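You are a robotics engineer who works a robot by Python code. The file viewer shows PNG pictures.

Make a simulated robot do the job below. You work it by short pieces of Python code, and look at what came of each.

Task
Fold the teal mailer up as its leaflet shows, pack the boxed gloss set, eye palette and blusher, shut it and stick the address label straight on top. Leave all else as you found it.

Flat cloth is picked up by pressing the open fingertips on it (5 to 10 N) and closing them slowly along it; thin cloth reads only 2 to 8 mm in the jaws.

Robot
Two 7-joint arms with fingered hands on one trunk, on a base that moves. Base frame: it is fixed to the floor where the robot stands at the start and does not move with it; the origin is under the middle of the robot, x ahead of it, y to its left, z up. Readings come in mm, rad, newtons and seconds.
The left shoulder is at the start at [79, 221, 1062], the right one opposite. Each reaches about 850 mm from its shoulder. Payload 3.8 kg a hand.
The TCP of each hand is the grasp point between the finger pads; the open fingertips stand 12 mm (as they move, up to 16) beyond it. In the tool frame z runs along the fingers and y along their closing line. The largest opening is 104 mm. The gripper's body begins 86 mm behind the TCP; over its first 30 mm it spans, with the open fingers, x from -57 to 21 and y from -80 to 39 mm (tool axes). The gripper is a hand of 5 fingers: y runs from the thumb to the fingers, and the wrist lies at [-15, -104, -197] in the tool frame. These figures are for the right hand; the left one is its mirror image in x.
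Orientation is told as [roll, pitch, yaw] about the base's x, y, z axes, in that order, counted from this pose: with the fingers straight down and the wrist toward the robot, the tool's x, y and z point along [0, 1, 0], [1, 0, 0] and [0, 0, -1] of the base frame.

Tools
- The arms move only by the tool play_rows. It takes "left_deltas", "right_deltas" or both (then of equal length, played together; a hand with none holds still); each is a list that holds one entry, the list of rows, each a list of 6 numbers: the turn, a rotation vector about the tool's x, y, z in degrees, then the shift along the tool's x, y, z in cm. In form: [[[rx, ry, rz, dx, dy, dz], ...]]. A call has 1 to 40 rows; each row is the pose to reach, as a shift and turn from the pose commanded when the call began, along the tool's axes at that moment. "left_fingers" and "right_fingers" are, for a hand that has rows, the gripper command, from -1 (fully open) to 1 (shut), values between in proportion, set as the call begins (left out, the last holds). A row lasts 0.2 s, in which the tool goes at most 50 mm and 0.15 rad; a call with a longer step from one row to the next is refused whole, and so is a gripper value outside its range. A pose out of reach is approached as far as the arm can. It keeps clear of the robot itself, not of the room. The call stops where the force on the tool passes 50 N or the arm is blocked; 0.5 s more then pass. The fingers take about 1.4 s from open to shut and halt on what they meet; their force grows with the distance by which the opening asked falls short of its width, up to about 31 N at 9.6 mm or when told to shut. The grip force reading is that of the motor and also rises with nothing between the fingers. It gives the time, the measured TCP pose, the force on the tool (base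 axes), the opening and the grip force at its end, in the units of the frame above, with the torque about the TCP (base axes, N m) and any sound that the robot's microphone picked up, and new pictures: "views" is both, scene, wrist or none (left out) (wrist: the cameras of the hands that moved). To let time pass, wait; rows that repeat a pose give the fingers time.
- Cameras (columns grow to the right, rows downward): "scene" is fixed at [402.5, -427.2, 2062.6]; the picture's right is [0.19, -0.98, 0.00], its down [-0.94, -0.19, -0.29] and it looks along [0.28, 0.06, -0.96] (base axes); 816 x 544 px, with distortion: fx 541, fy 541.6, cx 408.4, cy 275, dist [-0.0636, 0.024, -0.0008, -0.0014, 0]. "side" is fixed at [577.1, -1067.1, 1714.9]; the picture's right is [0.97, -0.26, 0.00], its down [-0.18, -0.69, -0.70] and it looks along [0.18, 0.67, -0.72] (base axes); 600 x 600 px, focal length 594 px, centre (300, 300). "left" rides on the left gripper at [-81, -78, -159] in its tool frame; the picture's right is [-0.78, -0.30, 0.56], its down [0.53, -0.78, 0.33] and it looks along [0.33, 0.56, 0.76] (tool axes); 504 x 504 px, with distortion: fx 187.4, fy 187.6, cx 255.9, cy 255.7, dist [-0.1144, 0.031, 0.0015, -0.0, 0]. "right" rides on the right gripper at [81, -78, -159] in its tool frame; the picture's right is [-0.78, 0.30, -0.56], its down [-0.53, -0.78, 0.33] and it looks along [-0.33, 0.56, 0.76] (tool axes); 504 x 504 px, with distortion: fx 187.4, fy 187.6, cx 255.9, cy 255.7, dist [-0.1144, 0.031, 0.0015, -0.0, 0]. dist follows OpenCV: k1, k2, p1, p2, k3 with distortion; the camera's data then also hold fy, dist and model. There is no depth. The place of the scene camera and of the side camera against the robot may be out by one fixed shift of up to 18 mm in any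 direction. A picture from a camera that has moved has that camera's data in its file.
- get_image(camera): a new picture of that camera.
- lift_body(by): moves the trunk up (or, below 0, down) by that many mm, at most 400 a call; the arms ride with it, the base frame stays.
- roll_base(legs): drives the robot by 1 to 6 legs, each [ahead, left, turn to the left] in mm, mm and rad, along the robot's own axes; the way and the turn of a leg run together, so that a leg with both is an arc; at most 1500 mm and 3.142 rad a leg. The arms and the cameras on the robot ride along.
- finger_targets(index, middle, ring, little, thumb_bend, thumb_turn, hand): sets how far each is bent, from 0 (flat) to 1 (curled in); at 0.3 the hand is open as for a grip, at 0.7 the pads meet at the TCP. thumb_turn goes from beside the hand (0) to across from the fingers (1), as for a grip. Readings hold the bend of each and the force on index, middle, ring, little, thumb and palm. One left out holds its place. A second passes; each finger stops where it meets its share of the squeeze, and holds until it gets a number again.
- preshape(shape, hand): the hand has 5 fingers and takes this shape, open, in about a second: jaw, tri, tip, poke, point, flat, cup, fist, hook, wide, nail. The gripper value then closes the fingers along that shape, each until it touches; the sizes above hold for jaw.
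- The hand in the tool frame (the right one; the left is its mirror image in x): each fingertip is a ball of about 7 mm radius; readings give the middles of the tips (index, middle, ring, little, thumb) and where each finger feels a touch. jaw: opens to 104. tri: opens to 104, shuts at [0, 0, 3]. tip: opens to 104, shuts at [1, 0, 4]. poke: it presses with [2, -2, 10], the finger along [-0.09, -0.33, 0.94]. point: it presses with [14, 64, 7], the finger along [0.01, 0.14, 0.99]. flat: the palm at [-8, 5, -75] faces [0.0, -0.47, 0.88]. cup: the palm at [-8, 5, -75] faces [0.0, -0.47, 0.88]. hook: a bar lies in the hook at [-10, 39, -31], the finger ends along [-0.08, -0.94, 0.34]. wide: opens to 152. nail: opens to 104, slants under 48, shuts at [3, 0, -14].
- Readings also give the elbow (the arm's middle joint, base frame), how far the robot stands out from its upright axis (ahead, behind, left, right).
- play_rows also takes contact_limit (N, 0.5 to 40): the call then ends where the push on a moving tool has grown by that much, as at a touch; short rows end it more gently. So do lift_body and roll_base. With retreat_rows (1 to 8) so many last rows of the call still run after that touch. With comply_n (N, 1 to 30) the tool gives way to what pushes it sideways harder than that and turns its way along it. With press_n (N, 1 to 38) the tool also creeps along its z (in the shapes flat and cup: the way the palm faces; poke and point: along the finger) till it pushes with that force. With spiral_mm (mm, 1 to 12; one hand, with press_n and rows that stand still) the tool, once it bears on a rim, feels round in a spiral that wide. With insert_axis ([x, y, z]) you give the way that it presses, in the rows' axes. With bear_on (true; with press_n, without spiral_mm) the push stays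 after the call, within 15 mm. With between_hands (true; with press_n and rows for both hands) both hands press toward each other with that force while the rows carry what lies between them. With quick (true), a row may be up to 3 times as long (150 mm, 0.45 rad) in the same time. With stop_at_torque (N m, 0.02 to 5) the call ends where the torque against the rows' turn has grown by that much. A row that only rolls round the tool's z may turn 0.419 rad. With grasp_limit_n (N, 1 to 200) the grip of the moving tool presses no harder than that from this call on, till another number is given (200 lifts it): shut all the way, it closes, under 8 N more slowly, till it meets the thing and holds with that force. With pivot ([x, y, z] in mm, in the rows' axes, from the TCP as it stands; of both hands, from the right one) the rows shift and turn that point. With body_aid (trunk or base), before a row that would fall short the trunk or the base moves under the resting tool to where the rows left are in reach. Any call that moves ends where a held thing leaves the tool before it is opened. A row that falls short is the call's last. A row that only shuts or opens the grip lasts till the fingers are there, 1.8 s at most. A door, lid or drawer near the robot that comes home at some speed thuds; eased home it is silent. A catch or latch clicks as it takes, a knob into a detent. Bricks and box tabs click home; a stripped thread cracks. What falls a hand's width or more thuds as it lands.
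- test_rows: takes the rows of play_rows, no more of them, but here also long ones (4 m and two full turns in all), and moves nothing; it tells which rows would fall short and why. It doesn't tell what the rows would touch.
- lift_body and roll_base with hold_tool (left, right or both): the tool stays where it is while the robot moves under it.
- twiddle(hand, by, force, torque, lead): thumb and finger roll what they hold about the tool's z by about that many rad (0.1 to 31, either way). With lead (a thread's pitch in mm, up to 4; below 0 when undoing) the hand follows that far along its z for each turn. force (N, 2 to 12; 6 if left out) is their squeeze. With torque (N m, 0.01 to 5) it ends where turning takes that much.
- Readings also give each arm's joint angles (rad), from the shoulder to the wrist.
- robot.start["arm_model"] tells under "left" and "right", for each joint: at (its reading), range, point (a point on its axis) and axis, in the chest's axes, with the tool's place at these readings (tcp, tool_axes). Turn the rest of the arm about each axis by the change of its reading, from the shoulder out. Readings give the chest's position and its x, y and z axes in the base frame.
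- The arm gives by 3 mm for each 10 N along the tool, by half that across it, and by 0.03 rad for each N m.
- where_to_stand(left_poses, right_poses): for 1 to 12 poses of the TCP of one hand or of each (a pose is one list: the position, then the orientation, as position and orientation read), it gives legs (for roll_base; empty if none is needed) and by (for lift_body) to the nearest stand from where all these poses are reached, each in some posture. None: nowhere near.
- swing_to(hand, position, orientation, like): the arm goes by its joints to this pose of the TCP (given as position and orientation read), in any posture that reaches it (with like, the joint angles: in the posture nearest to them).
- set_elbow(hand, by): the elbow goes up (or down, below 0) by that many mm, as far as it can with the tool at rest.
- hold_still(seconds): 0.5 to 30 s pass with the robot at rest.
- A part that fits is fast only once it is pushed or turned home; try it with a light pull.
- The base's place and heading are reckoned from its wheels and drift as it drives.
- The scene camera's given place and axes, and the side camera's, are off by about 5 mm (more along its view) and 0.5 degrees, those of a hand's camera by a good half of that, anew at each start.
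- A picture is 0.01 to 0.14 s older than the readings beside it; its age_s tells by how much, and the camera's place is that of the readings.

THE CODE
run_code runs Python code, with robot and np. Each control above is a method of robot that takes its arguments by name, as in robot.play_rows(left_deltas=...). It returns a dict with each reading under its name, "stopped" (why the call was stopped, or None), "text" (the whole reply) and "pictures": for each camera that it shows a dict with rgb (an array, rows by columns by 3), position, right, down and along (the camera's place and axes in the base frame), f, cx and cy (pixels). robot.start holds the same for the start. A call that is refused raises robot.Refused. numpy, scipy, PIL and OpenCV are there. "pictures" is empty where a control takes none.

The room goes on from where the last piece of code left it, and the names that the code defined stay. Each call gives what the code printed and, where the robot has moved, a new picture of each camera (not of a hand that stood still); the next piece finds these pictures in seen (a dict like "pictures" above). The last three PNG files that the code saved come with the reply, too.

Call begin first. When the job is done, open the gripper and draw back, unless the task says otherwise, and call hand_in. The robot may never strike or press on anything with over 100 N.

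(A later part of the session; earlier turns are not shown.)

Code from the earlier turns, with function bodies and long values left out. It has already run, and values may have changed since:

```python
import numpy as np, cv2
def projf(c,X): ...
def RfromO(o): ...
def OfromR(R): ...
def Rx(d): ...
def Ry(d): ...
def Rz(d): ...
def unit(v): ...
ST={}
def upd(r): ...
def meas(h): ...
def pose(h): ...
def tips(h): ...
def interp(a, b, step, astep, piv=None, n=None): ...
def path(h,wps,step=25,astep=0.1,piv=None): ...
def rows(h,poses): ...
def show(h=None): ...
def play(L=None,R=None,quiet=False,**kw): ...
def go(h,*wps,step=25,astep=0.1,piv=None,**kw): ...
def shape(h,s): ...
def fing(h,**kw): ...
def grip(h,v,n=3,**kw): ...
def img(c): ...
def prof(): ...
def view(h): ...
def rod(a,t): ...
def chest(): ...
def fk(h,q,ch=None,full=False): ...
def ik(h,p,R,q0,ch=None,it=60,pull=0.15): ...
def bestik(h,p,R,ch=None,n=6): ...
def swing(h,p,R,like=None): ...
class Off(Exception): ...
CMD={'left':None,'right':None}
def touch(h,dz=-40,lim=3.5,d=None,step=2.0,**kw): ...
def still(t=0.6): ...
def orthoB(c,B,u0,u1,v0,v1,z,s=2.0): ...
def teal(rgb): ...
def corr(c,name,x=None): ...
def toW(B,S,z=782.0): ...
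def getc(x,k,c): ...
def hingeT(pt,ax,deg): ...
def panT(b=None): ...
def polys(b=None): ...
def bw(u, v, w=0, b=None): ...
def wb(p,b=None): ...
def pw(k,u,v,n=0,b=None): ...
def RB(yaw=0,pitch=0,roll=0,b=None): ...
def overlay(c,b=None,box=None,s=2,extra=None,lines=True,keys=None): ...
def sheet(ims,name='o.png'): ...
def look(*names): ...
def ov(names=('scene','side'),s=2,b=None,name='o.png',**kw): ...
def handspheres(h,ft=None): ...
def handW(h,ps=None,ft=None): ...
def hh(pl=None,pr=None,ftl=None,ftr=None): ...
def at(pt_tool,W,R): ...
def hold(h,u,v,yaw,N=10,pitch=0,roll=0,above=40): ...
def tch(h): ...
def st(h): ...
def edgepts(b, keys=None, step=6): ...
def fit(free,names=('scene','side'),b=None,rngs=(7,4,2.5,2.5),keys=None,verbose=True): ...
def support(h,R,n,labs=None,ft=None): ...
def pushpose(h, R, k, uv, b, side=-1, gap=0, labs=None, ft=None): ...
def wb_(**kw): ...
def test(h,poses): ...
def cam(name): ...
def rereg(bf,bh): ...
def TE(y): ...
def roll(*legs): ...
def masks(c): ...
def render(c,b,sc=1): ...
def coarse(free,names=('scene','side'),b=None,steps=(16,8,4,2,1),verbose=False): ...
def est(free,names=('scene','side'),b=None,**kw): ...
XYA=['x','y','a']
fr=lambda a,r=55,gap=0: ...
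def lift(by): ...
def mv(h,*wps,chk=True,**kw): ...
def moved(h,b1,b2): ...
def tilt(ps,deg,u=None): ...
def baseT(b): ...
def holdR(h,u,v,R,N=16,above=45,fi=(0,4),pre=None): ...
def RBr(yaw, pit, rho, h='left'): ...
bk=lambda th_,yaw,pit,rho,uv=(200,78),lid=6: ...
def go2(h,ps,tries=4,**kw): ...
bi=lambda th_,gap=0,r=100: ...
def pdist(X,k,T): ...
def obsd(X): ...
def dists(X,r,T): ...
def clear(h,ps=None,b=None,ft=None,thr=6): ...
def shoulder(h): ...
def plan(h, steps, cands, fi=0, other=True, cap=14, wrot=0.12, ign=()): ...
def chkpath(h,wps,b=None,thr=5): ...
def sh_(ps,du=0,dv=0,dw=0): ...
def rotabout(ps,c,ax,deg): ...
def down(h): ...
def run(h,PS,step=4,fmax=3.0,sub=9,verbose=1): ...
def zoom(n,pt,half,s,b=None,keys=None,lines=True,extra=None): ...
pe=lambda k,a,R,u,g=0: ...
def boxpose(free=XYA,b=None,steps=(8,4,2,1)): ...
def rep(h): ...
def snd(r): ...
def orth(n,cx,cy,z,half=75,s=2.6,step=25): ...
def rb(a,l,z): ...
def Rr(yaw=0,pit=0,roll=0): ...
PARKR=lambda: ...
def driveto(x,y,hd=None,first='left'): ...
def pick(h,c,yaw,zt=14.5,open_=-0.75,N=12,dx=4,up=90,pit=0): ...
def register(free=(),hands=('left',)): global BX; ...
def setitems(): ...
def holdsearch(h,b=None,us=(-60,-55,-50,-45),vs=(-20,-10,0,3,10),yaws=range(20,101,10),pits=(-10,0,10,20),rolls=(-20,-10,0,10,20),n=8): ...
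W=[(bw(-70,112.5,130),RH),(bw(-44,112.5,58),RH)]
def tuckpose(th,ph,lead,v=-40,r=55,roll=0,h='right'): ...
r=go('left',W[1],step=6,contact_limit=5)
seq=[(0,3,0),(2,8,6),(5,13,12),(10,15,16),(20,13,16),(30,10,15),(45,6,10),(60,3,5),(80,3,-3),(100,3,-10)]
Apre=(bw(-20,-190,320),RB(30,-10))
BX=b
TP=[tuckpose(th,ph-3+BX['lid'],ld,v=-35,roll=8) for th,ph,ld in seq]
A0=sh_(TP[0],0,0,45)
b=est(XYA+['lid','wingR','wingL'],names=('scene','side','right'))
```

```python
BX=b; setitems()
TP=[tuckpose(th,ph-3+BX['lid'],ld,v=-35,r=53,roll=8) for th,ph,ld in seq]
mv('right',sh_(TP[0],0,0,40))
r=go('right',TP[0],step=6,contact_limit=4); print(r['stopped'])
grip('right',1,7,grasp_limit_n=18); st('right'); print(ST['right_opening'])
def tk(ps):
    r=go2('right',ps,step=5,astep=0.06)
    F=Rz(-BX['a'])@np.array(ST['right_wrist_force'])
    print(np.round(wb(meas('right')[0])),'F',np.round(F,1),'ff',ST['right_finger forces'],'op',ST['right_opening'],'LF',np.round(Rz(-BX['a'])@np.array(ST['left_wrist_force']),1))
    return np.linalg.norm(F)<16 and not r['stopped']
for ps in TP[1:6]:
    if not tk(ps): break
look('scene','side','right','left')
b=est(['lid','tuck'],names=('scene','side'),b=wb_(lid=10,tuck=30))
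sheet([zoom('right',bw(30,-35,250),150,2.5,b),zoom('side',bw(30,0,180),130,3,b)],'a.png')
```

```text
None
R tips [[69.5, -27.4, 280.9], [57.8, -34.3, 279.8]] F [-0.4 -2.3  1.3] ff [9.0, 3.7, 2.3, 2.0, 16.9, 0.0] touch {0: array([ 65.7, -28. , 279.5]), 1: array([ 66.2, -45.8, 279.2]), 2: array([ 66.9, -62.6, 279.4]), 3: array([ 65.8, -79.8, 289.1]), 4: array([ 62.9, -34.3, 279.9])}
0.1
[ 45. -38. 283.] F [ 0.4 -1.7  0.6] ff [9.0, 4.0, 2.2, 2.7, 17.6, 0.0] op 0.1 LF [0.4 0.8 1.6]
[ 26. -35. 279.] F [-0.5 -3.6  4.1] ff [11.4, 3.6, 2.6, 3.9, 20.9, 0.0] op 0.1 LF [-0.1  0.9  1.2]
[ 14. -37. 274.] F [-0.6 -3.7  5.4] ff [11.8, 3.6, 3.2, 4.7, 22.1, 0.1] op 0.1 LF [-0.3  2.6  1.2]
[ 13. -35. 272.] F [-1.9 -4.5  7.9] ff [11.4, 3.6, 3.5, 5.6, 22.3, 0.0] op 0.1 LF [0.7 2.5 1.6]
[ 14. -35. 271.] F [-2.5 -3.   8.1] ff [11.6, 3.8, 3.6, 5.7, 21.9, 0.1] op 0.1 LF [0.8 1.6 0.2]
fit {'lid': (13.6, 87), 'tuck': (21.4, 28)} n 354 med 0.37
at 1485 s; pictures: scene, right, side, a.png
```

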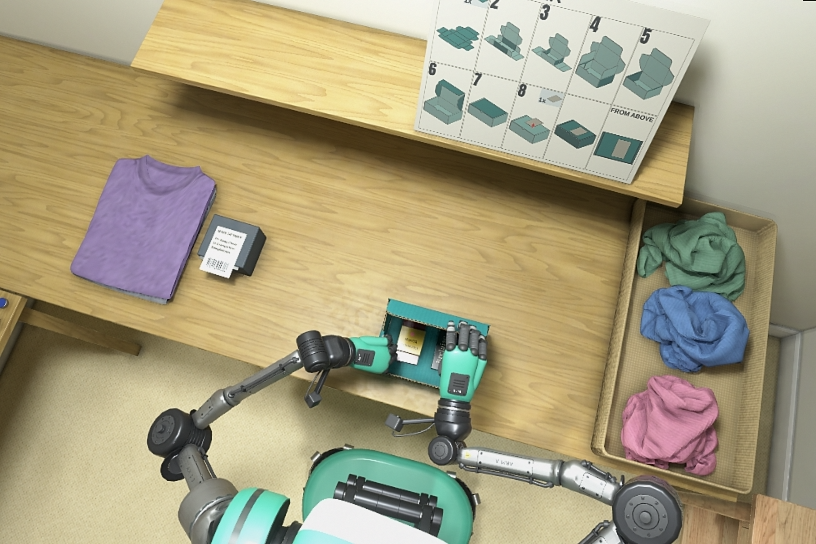

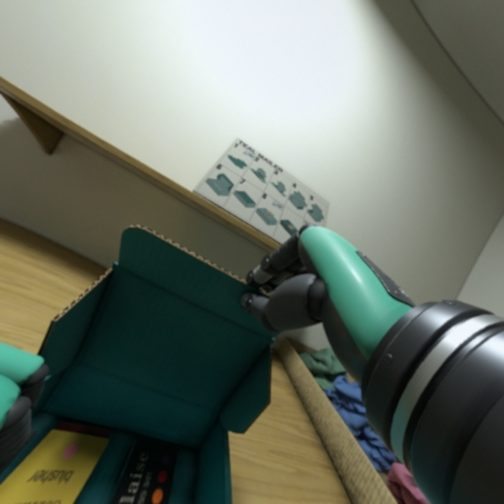

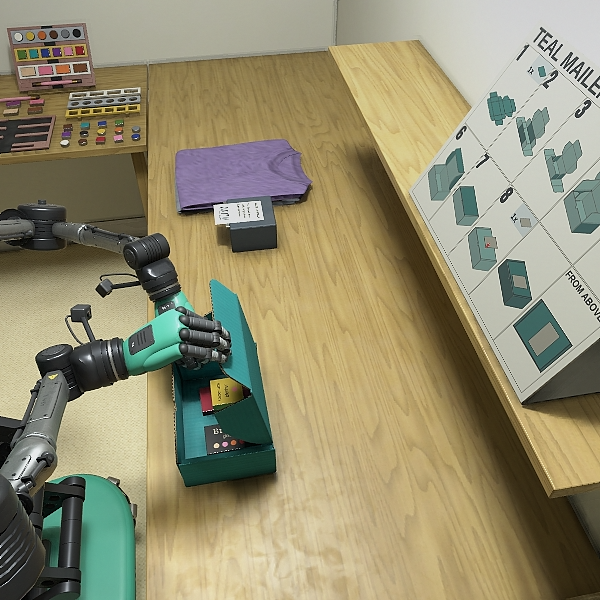

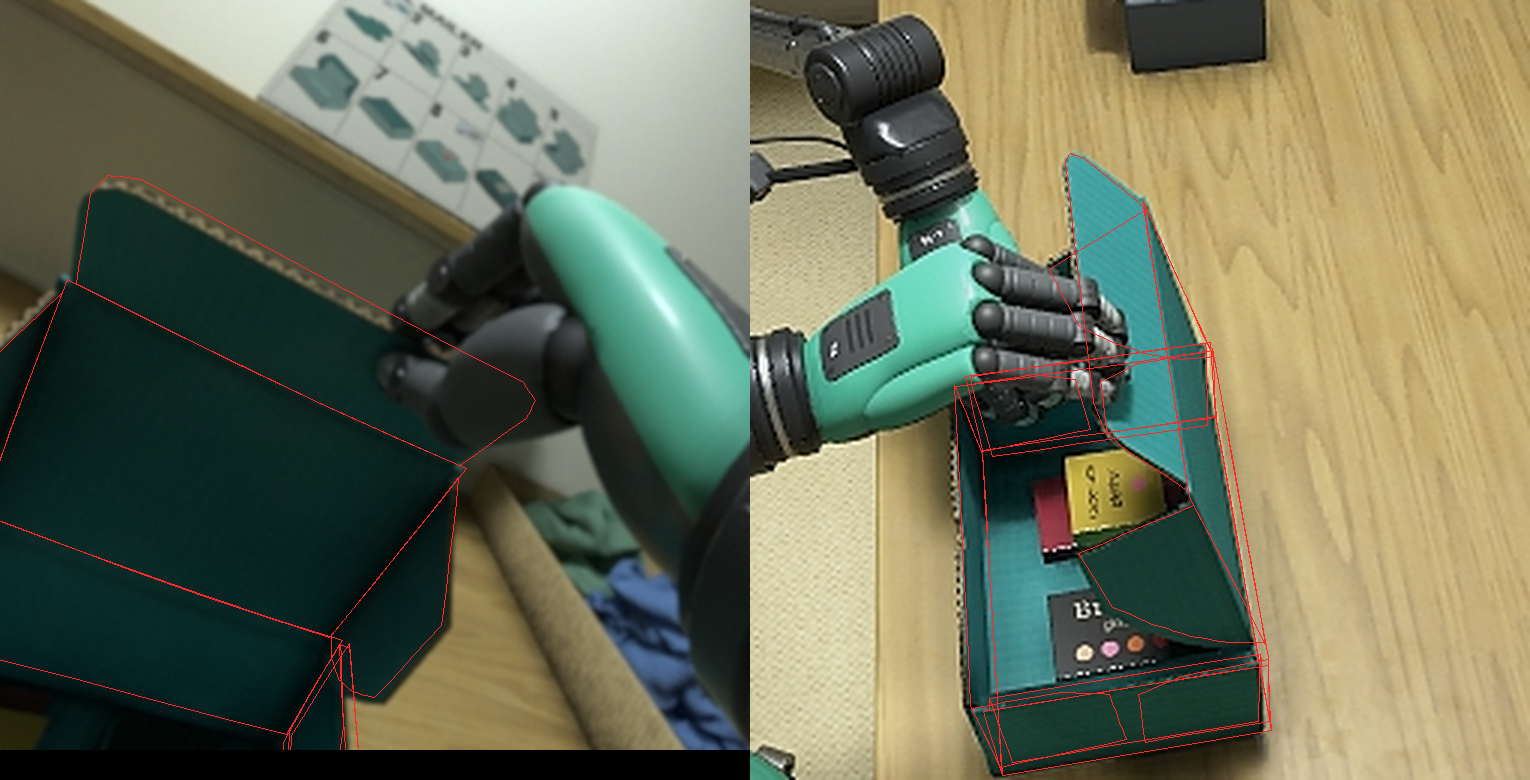

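```python
for ps in TP[6:]:
    ok=True
    for q_ in interp(pose('right'),ps,12,0.15,np.zeros(3)):
        ok=tk(q_)
        if not ok: break
    if not ok: break
look('scene','side','right','left')
b=est(['lid','tuck'],names=('scene','side'),b=wb_(lid=3,tuck=98))
sheet([zoom('right',bw(30,-35,200),150,2.5,b),zoom('side',bw(30,0,180),130,3,b)],'a.png')
```

```text
[ 16. -35. 262.] F [-1.6 -3.4  6.3] ff [10.8, 3.9, 3.6, 4.8, 19.3, 0.1] op 0.1 LF [0.4 2.2 1.5]
[ 20. -35. 255.] F [-1.5 -3.1  3.8] ff [10.7, 3.3, 2.1, 4.4, 17.7, 0.0] op 0.1 LF [1.2 1.8 1.1]
[ 18. -35. 244.] F [-0.1 -1.5  2.9] ff [10.8, 3.4, 1.9, 3.5, 16.9, 0.0] op 0.1 LF [1.5 0.8 0.4]
   ['right hand out of reach, approached as far as the arm can: row 1 (row 1: joint 1, 2 at its end (1 is at the shoulder); short by 5.0 mm and 0.052 rad)']
[ 18. -35. 244.] F [-1.9 -0.9  3.5] ff [11.1, 3.5, 2.1, 3.5, 17.0, 0.0] op 0.1 LF [1.1 2.4 1.1]
   ['right hand out of reach, approached as far as the arm can: row 1 (row 1: joint 1, 2 at its end (1 is at the shoulder); short by 5.0 mm and 0.035 rad)']
[ 18. -36. 244.] F [-0.6  0.7  3.3] ff [10.8, 3.4, 2.1, 3.6, 17.0, 0.0] op 0.1 LF [1.2 0.3 0.4]
   ['right hand out of reach, approached as far as the arm can: row 1 (row 1: joint 1, 2 at its end (1 is at the shoulder); short by 4.0 mm and 0.035 rad)']
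[ 18. -36. 244.] F [-1.6  1.2  3.8] ff [10.6, 3.2, 1.9, 3.6, 17.2, 0.0] op 0.1 LF [ 1.3 -0.2  0.4]
   ['right hand out of reach, approached as far as the arm can: row 1 (row 1: joint 1, 2 at its end (1 is at the shoulder); short by 5.0 mm and 0.052 rad)']
[ 16. -35. 243.] F [0.  3.  3.6] ff [10.7, 3.1, 1.9, 3.5, 17.0, 0.0] op 0.1 LF [0.5 0.9 1.1]
fit {'lid': (4.0, 80), 'tuck': (68.9, 102)} n 387 med 0.23
at 1490 s; pictures: scene, right, side, a.png
```

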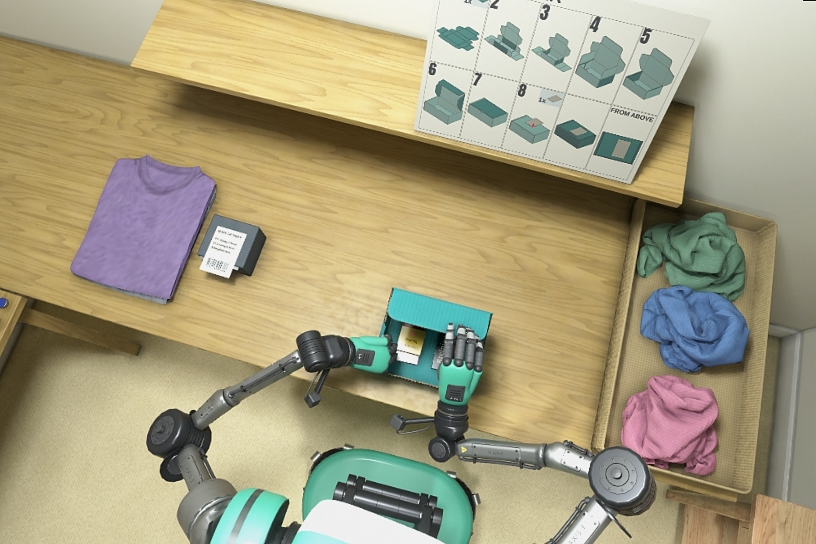

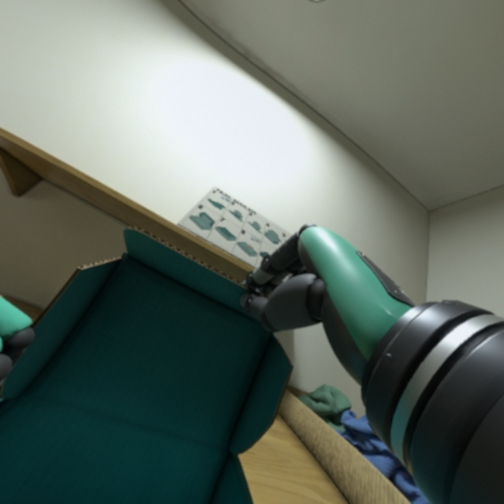

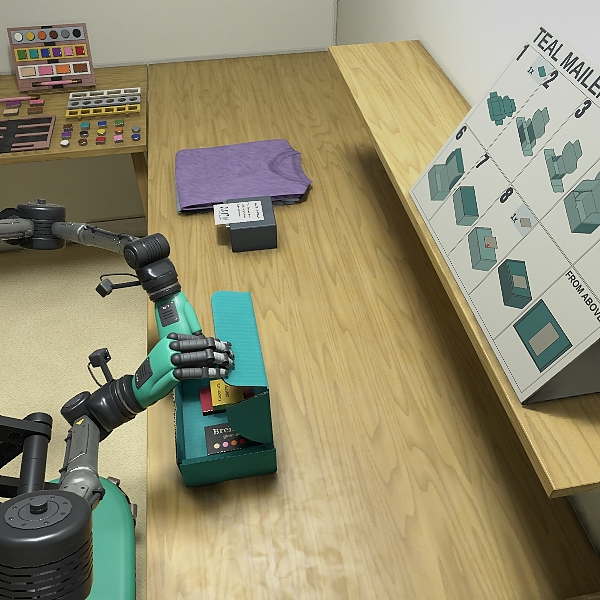

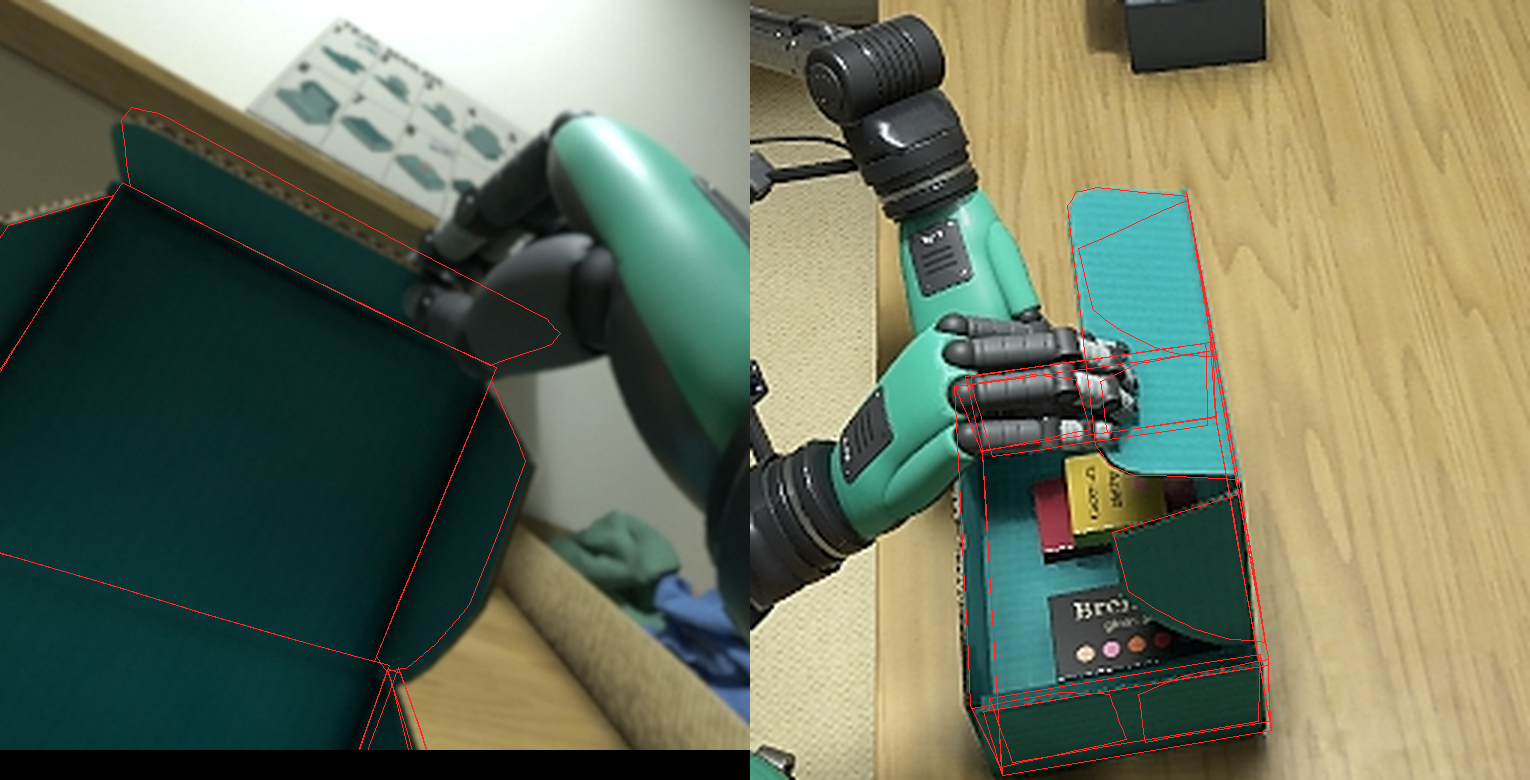

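```python
show(); print(ST['right_elbow'],ST['chest position'],[np.round(np.degrees(j['range'])) for j in robot.start['arm_model']['right']['joints']] if 'joints' in robot.start['arm_model']['right'] else robot.start['arm_model']['right'].keys())
r=upd(robot.set_elbow(hand='right',by=-90)); CMD['right']=None
print(r['text'][:300]); show(); print(ST['right_elbow'])
print(test('right',path('right',TP[-2:],12,0.1)))
```

```text
L p [ 560.4 -347.1  839.2] o [ 20.    0.1 -95.3] F [0.6 0.9 1.1] open 5.2 ff [8.6, 1.6, 0.5, 0.0, 10.8, 0.0] q [ 42  50 -38 121  74 -67 -49]
R p [ 609.7 -495.9 1024.6] o [  6.  -76.5  -2.2] F [0.3 3.  3.6] open 0.1 ff [10.7, 3.1, 1.9, 3.5, 17.0, 0.0] q [ -66  147   50  131  -34 -104  120]
[388.4, -801.1, 1147.3] [117.5, -422.6, 1113.5] dict_keys(['at', 'range', 'point', 'axis', 'slides', 'tcp', 'tool_axes'])
clock: 1490.8
left_position: [560.5, -347.3, 839.4]
left_orientation: [0.349, 0.001, -1.665]
left_wrist_force: [1.5, -0.6, 1.2]
left_ft_torque: [-0.05, 0.0, 0.06]
left_opening: 4.6
left_gripper_force: 12.1
left_shape: jaw
left_bend: [0.7, 0.7, 0.7, 0.71, 0.66, 1.0]
left_finger forces: [8.5, 1.6, 0.7
L p [ 560.5 -347.3  839.4] o [ 20.    0.1 -95.4] F [ 1.5 -0.6  1.2] open 4.6 ff [8.5, 1.6, 0.7, 0.0, 10.5, 0.0] q [ 42  50 -38 121  74 -67 -49]
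R p [ 610.2 -498.1 1025. ] o [  6.2 -76.5  -2.4] F [-0.8  3.5  2.5] open 0.1 ff [10.8, 3.4, 1.8, 2.7, 17.0, 0.0] q [ -66  147   50  131  -34 -103  120]
[387.6, -801.8, 1148.2]
right hand would fall short: row 1, 2, 3, 4 (row 1: joint 1, 2 at its end (1 is at the shoulder); short by 9.0 mm and 0.07 rad; another posture of the arm reaches the last pose; with body_aid the robot looks for a place from which the rows are in reach)
right fingertips at the last pose, as now bent (base frame): [[614.0, -491.0, 998.0], [614.0, -509.0, 998.0], [610.0, -525.0, 998.0], [599.0, -541.0, 997.0], [613.0, -498.0, 986.0]]
at 1491 s; pictures: scene, side
```

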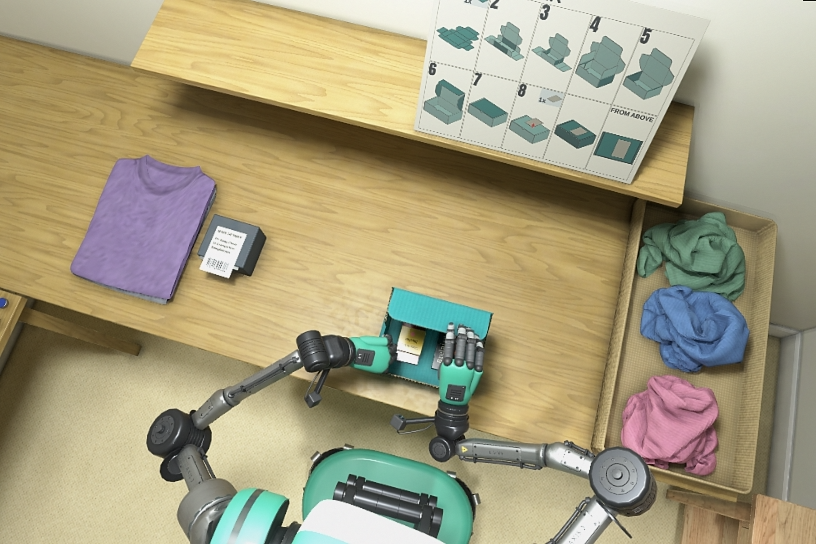

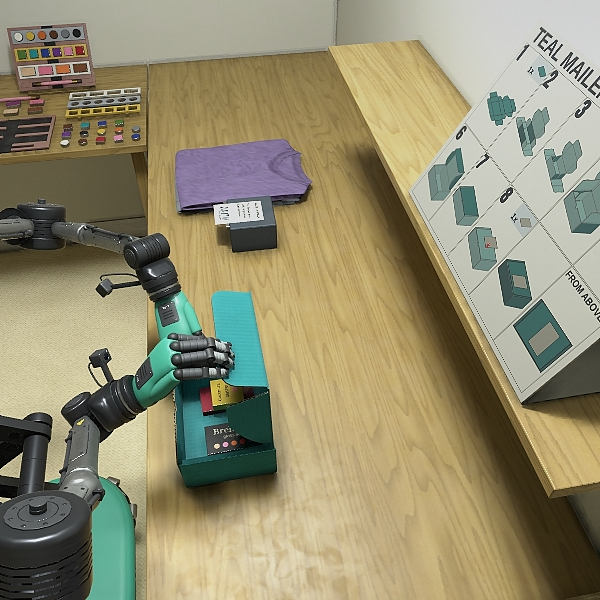

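```python
print(np.round(np.degrees(robot.start['arm_model']['right']['range'])))
r=upd(robot.lift_body(by=-65,hold_tool='both')); CMD['right']=CMD['left']=None
print(r['stopped']); show(); print(ST['right_elbow'],ST['chest position'])
TQ=[tuckpose(th,3.5,ld,v=-35,r=53,roll=8) for th,ld in [(80,-5),(90,-11),(100,-17)]]
print(test('right',path('right',TQ,12,0.1)))
```

```text
[[ -66.  170.]
 [ -23.  147.]
 [-147.  147.]
 [   2.  144.]
 [-164.  164.]
 [-115.  115.]
 [-172.  172.]]
None
L p [ 560.8 -347.5  840.5] o [ 20.1   0.  -95.3] F [ 1.6 -2.2  0.8] open 4.5 ff [8.7, 1.8, 0.8, 0.0, 9.9, 0.0] q [ 52  51 -31 129  79 -76 -41]
R p [ 609.4 -498.5 1025.3] o [  5.9 -76.5  -2.5] F [-0.9  1.5  3. ] open 0.1 ff [11.2, 3.6, 1.6, 2.8, 16.9, 0.1] q [ -54  141   58  141  -25 -101  112]
[390.8, -829.2, 1103.4] [144.0, -425.6, 1044.3]
every row is in reach
right fingertips at the last pose, as now bent (base frame): [[615.0, -491.0, 997.0], [616.0, -509.0, 997.0], [613.0, -525.0, 998.0], [601.0, -540.0, 998.0], [614.0, -497.0, 985.0]]
at 1492 s; pictures: scene, side
```

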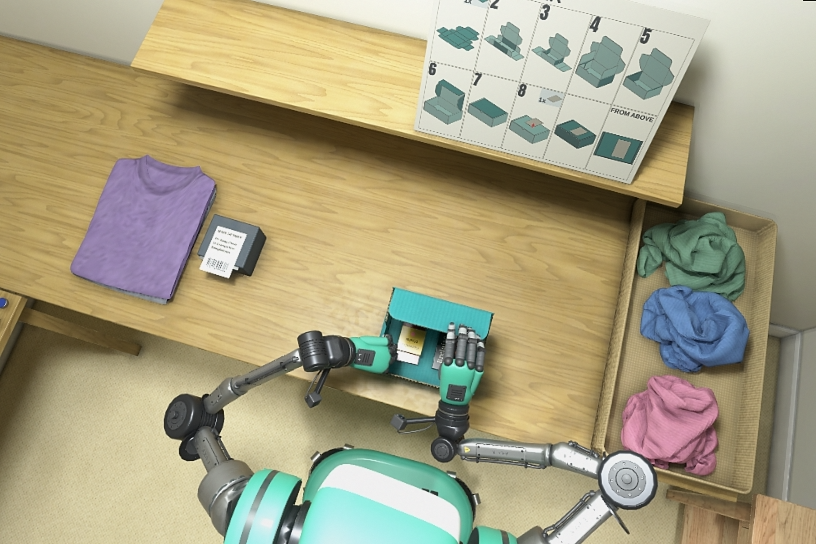

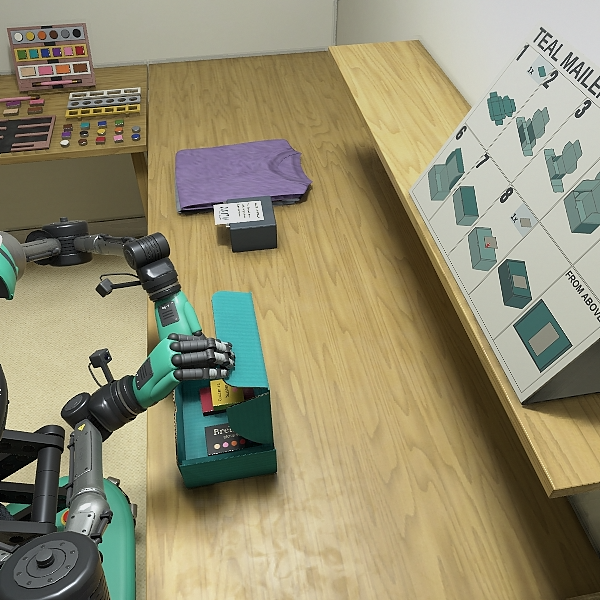

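```python
for ps in TQ:
    if not tk(ps): break
look('scene','side','right','left')
b=est(['lid','tuck'],names=('scene','side'),b=wb_(lid=3,tuck=98))
show()
sheet([zoom('right',bw(30,-35,200),150,2.5,b),zoom('side',bw(30,0,180),130,3,b)],'a.png')
```

```text
[ 15. -35. 234.] F [-1.3  1.3  3.8] ff [12.8, 5.0, 1.7, 1.5, 17.3, 0.0] op 0.1 LF [ 0.6 -0.8  1. ]
[ 16. -37. 224.] F [-1.2 -1.6  4.4] ff [18.7, 3.7, 0.8, 0.0, 19.4, 0.0] op 0.1 LF [ 0.5 -1.  -0.1]
[ 15. -34. 215.] F [-0.8  4.   5. ] ff [13.3, 7.2, 2.0, 0.0, 17.1, 0.0] op 0.1 LF [-0.6 -2.2  0.6]
fit {'lid': (5.7, 47), 'tuck': (93.1, 47)} n 214 med 0.76
L p [ 560.1 -347.4  838.6] o [ 20.1  -0.1 -95.2] F [-0.8 -2.1  0.6] open 5.8 ff [9.4, 1.7, 1.2, 0.0, 10.1, 0.0] q [ 53  51 -31 129  79 -76 -41]
R p [ 608.7 -494.8  996.2] o [ 11.2 -86.2  -7.8] F [-0.5  4.1  5. ] open 0.1 ff [13.3, 7.2, 2.0, 0.0, 17.1, 0.0] q [ -63  144   55  135  -44 -107  112]
at 1495 s; pictures: scene, right, side, a.png
```

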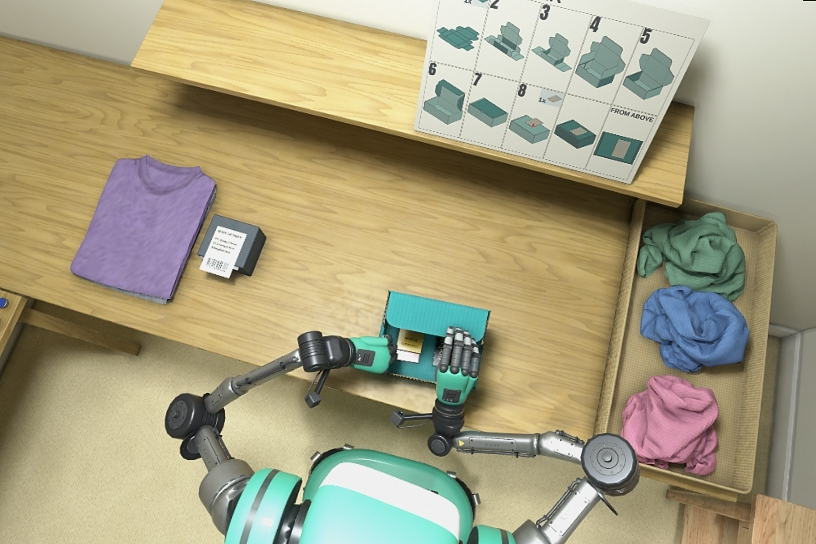

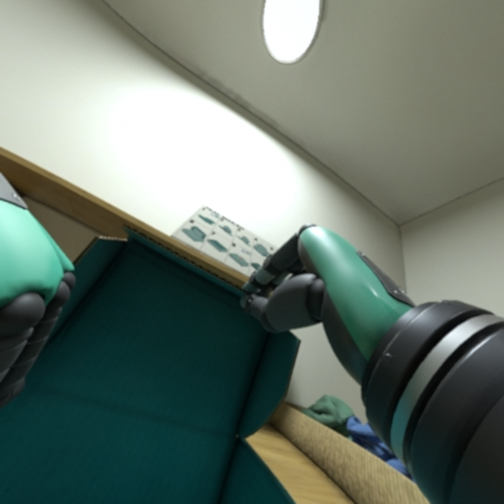

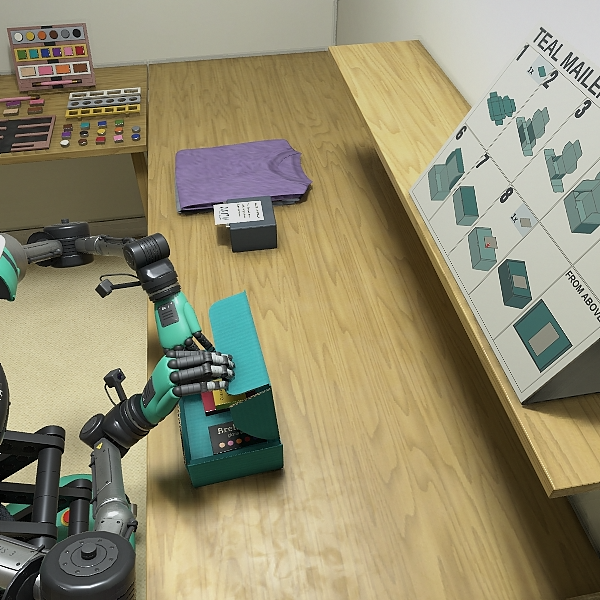

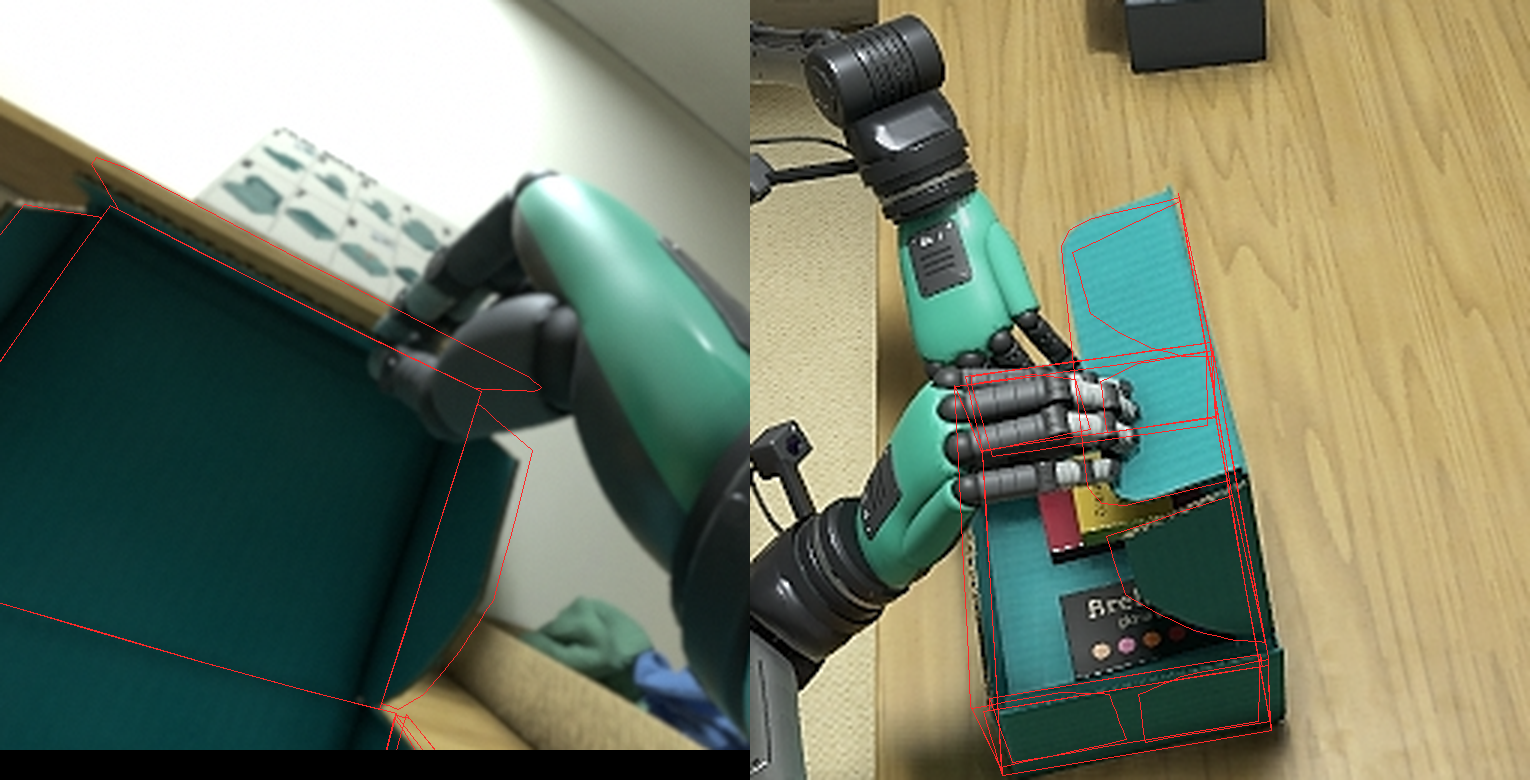

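```python
b=est(XYA+['lid','tuck'],names=('scene','side'),b=wb_(lid=5,tuck=95))
im1=zoom('side',bw(30,0,120),130,3,b)
for ps in (TQ[1],TQ[0],tuckpose(68,4.5,2,v=-36,r=53,roll=8),tuckpose(62,5,4,v=-36,r=53,roll=8)):
    if not tk(ps): break
grip('right',0.3,6); st('right')
p,R=pose('right'); go2('right',(p-R[:,2]*35,R),step=6)
look('scene','side','right','left')
b=est(XYA+['lid','tuck','wingR','wingL'],names=('scene','side'),b=wb_(lid=5,tuck=62))
show()
sheet([im1,zoom('side',bw(30,0,120),130,3,b)],'a.png')
```

```text
fit {'x': 599.0, 'y': -459.4, 'a': -2.0, 'lid': (5.6, 92), 'tuck': (95.5, 90)} n 430 med 0.36
[ 14. -36. 223.] F [-1.5  0.7  2.8] ff [10.6, 6.2, 2.5, 0.8, 16.8, 0.0] op 0.1 LF [ 0.3 -1.7  0.9]
[ 17. -35. 234.] F [-1.1  2.4  1.6] ff [14.3, 4.4, 1.2, 1.3, 19.4, 0.0] op 0.1 LF [ 0.9 -1.2  0.3]
[ 17. -34. 242.] F [-0.1  3.6  1.4] ff [9.2, 4.5, 1.5, 2.3, 17.4, 0.0] op 0.1 LF [ 0.5 -2.3  2.4]
[ 14. -39. 247.] F [0.1 0.6 0.2] ff [8.6, 3.9, 0.8, 3.9, 18.1, 0.0] op 0.1 LF [-1.3 -0.9 -0.2]
R tips [[25.5, -33.8, 271.3], [8.8, -39.3, 223.6]] F [-0.4 -0.   0.2] ff [0.0, 0.1, 0.0, 0.1, 0.0, 0.0] touch {0: array([ 15.8, -32.8, 246.1]), 1: array([ 17.9, -50.3, 245.2]), 2: array([ 16.9, -67.2, 246.1]), 3: array([  8.1, -82.8, 249. ]), 4: array([ 15.1, -38.6, 242.6])}
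   ['right hand out of reach, approached as far as the arm can: row 1 (row 1: joint 4 at its end (1 is at the shoulder); short by 5.0 mm and 0.0 rad)']
fit {'x': 594.1, 'y': -461.0, 'a': -5.1, 'lid': (4.8, 93), 'tuck': (62.2, 81), 'wingR': (87.2, 22), 'wingL': (98.0, 26)} n 453 med 0.28
L p [ 561.  -346.3  838.8] o [ 19.9  -0.1 -95.3] F [ 0.   1.  -0.2] open 3.4 ff [7.3, 0.9, 1.7, 0.0, 9.6, 0.0] q [ 52  51 -32 129  79 -76 -42]
R p [ 606.2 -498.4 1031.3] o [  8.4 -71.2  -5.6] F [-0.2  0.1  0.4] open 36.5 ff [0.0, 0.0, 0.1, 0.0, 0.0, 0.0] q [-57 138  66 143 -19 -99 108]
at 1504 s; pictures: scene, right, side, a.png
```

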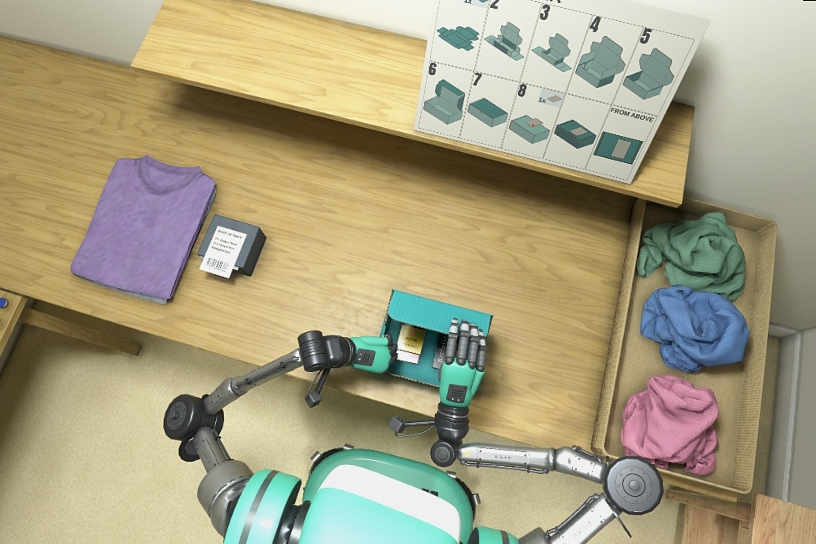

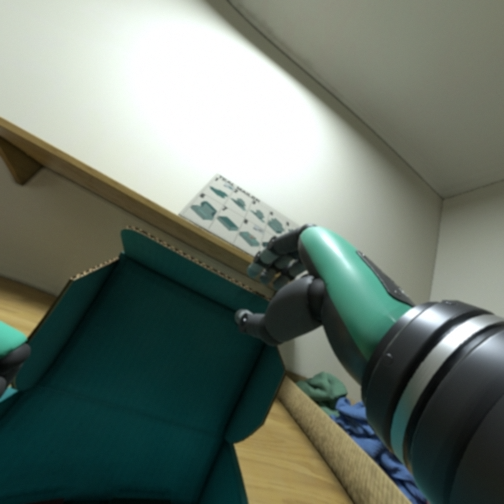

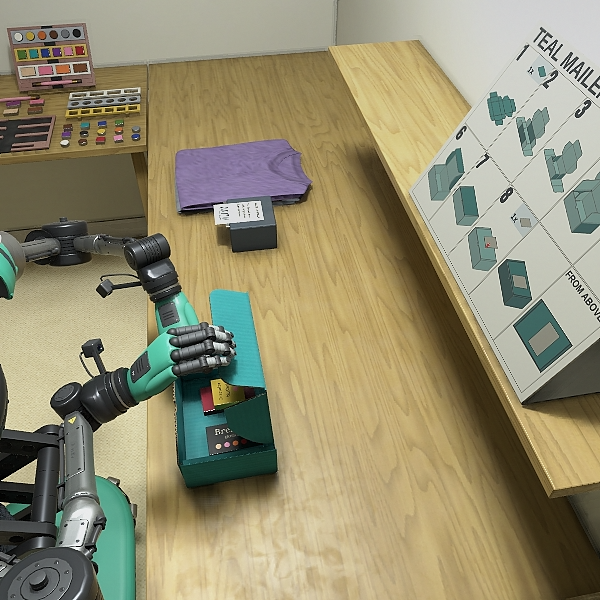

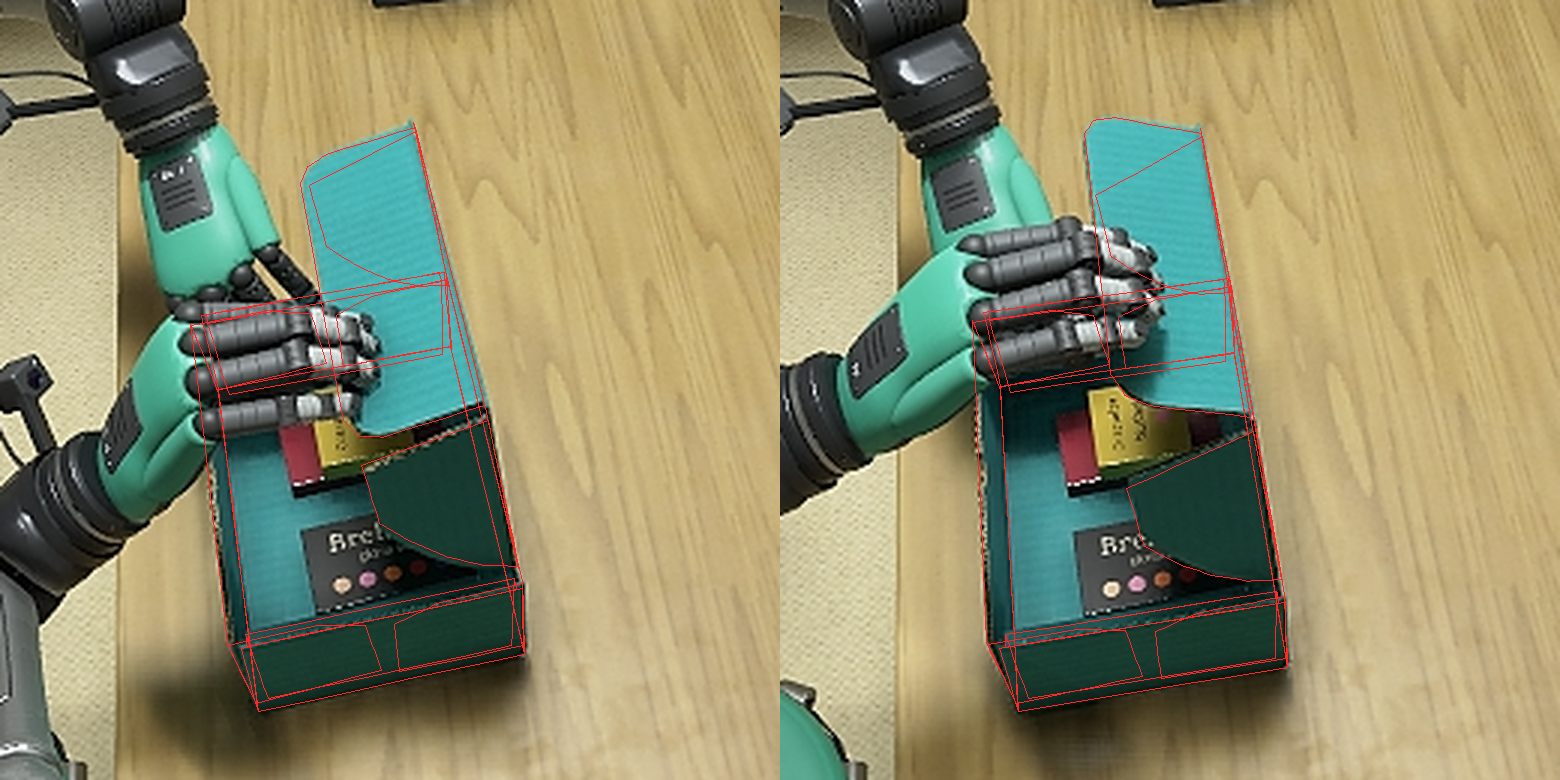

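```python
BX.update(x=b['x'],y=b['y'],a=b['a'],lid=b['lid'],tuck=b['tuck']); setitems()
grip('left',0.3,6)
p,R=pose('left'); W=[(p-R[:,2]*60,R),(bw(-95,190,160),RB(-75,0,5))]
print(chkpath('left',W,thr=8))
r=go('left',W[0],step=8,contact_limit=5); print(r['stopped']); mv('left',W[1])
roll([-70,0,0])
show(); print(ST['right_elbow'],ST['chest position'])
look('scene','side','right','left')
b=est(XYA+['lid','tuck','wingR','wingL'],names=('scene','side'))
sheet([zoom('scene',bw(30,0,120),110,3.5,b),zoom('side',bw(30,0,120),130,3,b)],'a.png')
```

```text
{}
None
roll None [23.5, -422.0, -0.058]
L p [ 450.6 -260.7  942.1] o [  5.   -0.1 -80.2] F [0.8 1.  0. ] open 35.5 ff [0.0, 0.1, 0.0, 0.1, 0.0, 0.0] q [ 58  62 -14 129 103 -90 -22]
R p [ 538.4 -497.2 1031. ] o [  8.4 -71.1  -5.6] F [ 0.  -0.1  0. ] open 36.5 ff [0.1, 0.1, 0.1, 0.0, 0.0, 0.0] q [-56 137  67 144 -18 -99 108]
[318.0, -832.9, 1091.3] [80.7, -421.1, 1041.3]
fit {'x': 594.5, 'y': -460.7, 'a': -5.3, 'lid': (5.1, 95), 'tuck': (61.3, 81), 'wingR': (104.3, 11), 'wingL': (92.1, 33)} n 554 med 0.31
at 1512 s; pictures: scene, right, left, side, a.png
```

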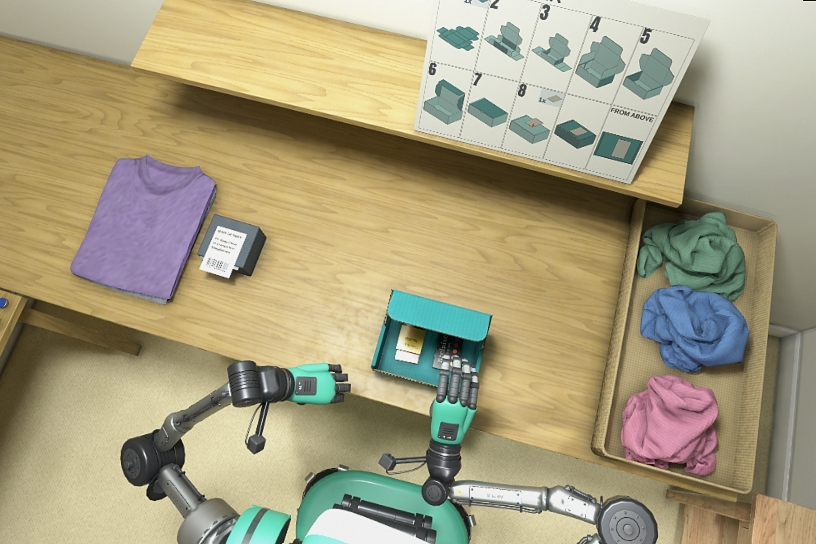

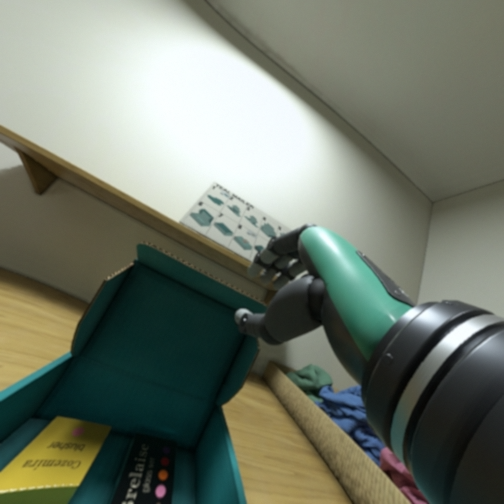

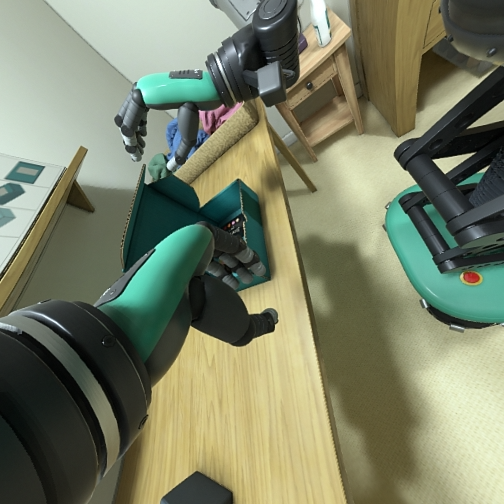

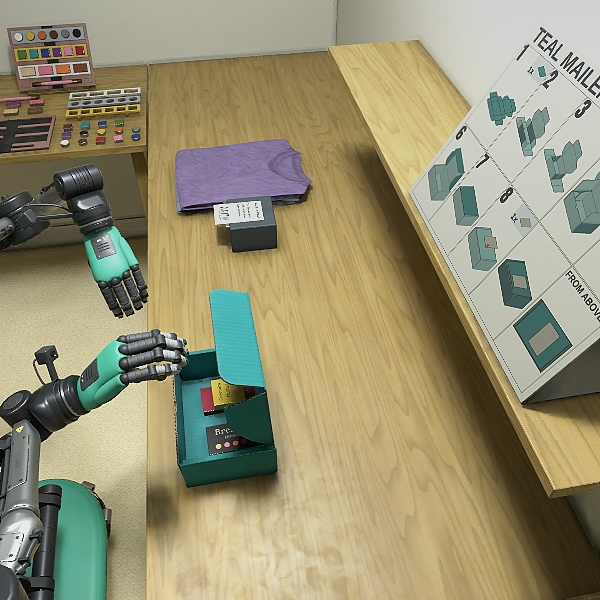

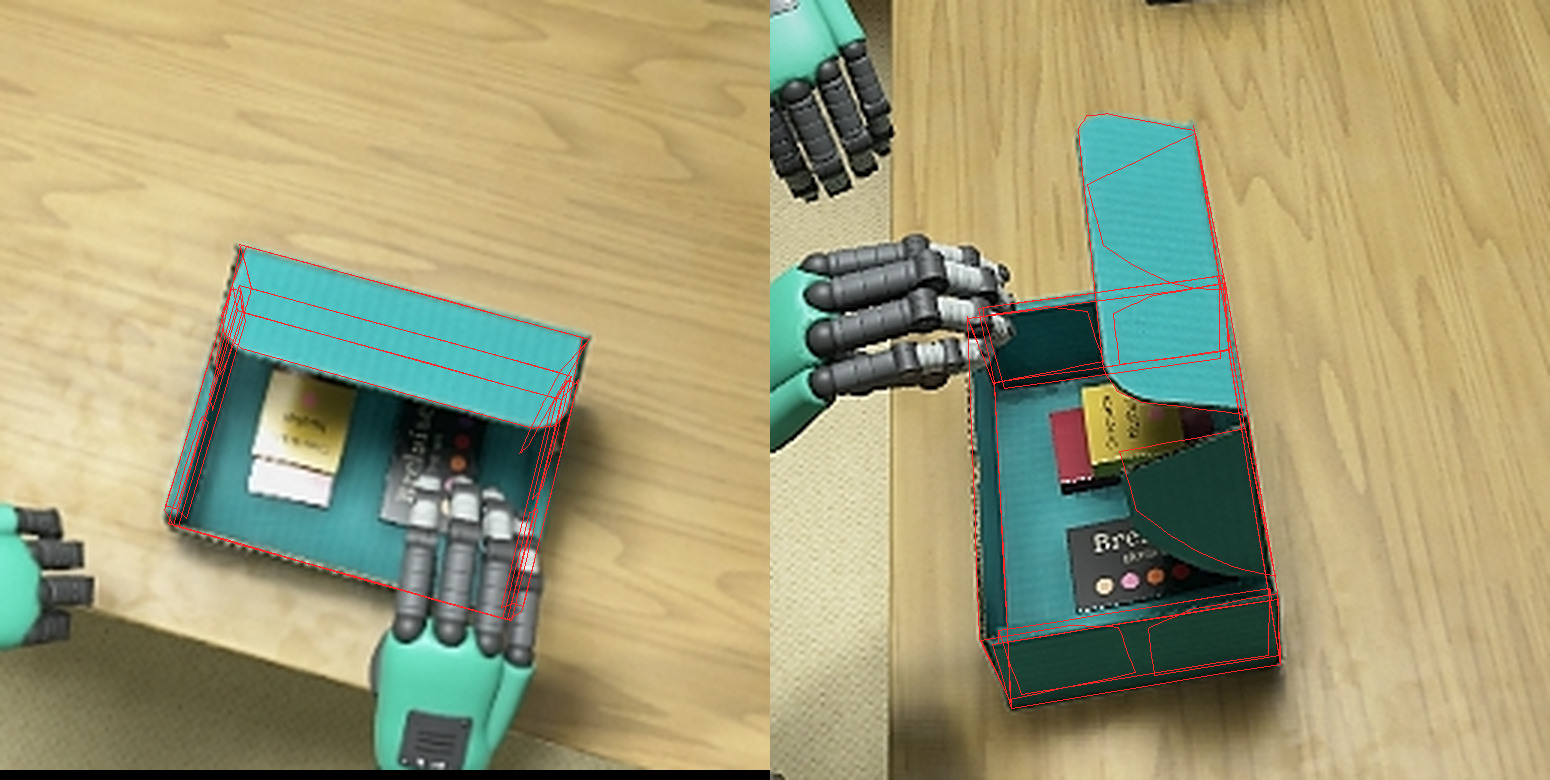

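```python
BX.update(x=b['x']+1,y=b['y'],a=b['a'],lid=b['lid'],tuck=b['tuck'],wingR=95,wingL=92); setitems()
W=[(bw(-60,-70,290),RB(10,-50)),(bw(-70,-200,290),RB(35,-30)),(bw(-60,-260,200),RB(55,-20))]
print(chkpath('right',W,thr=20)); print(test('right',path('right',W,60,0.25)).split('\n')[0])
mv('right',*W); show(); print(ST['right_elbow'])
r=upd(robot.set_elbow(hand='right',by=-150)); CMD['right']=None; show(); print(ST['right_elbow'])
```

```text
{}
right hand would fall short: row 1, 2, 3, 4, 5, 6, 7 (row 1: joint 4 at its end (1 is at the shoulder); short by 25.0 mm and 0.175 rad; another posture of the arm reaches the last pose; with body_aid the robot looks for a place from which the rows are in reach)
Traceback (most recent call last):
  File "code133", line 4, in <module>
    mv('right',*W); show(); print(ST['right_elbow'])
    ~~^^^^^^^^^^^^
  File "code30", line 6, in mv
    if 'fall short' in t.split('\n')[0] and 'no row' not in t.split('\n')[0].lower(): raise Off(t.split('\n')[0])
                                                                                      ^^^^^^^^^^^^^^^^^^^^^^^^^^^
Off: right hand would fall short: row 1, 2, 3, 4, 5, 6, 7 (row 1: joint 4 at its end (1 is at the shoulder); short by 25.0 mm and 0.175 rad; another posture of the arm reaches the last pose; with body_aid the robot looks for a place from which the rows are in reach)
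at 1512 s; pictures: scene, side
```

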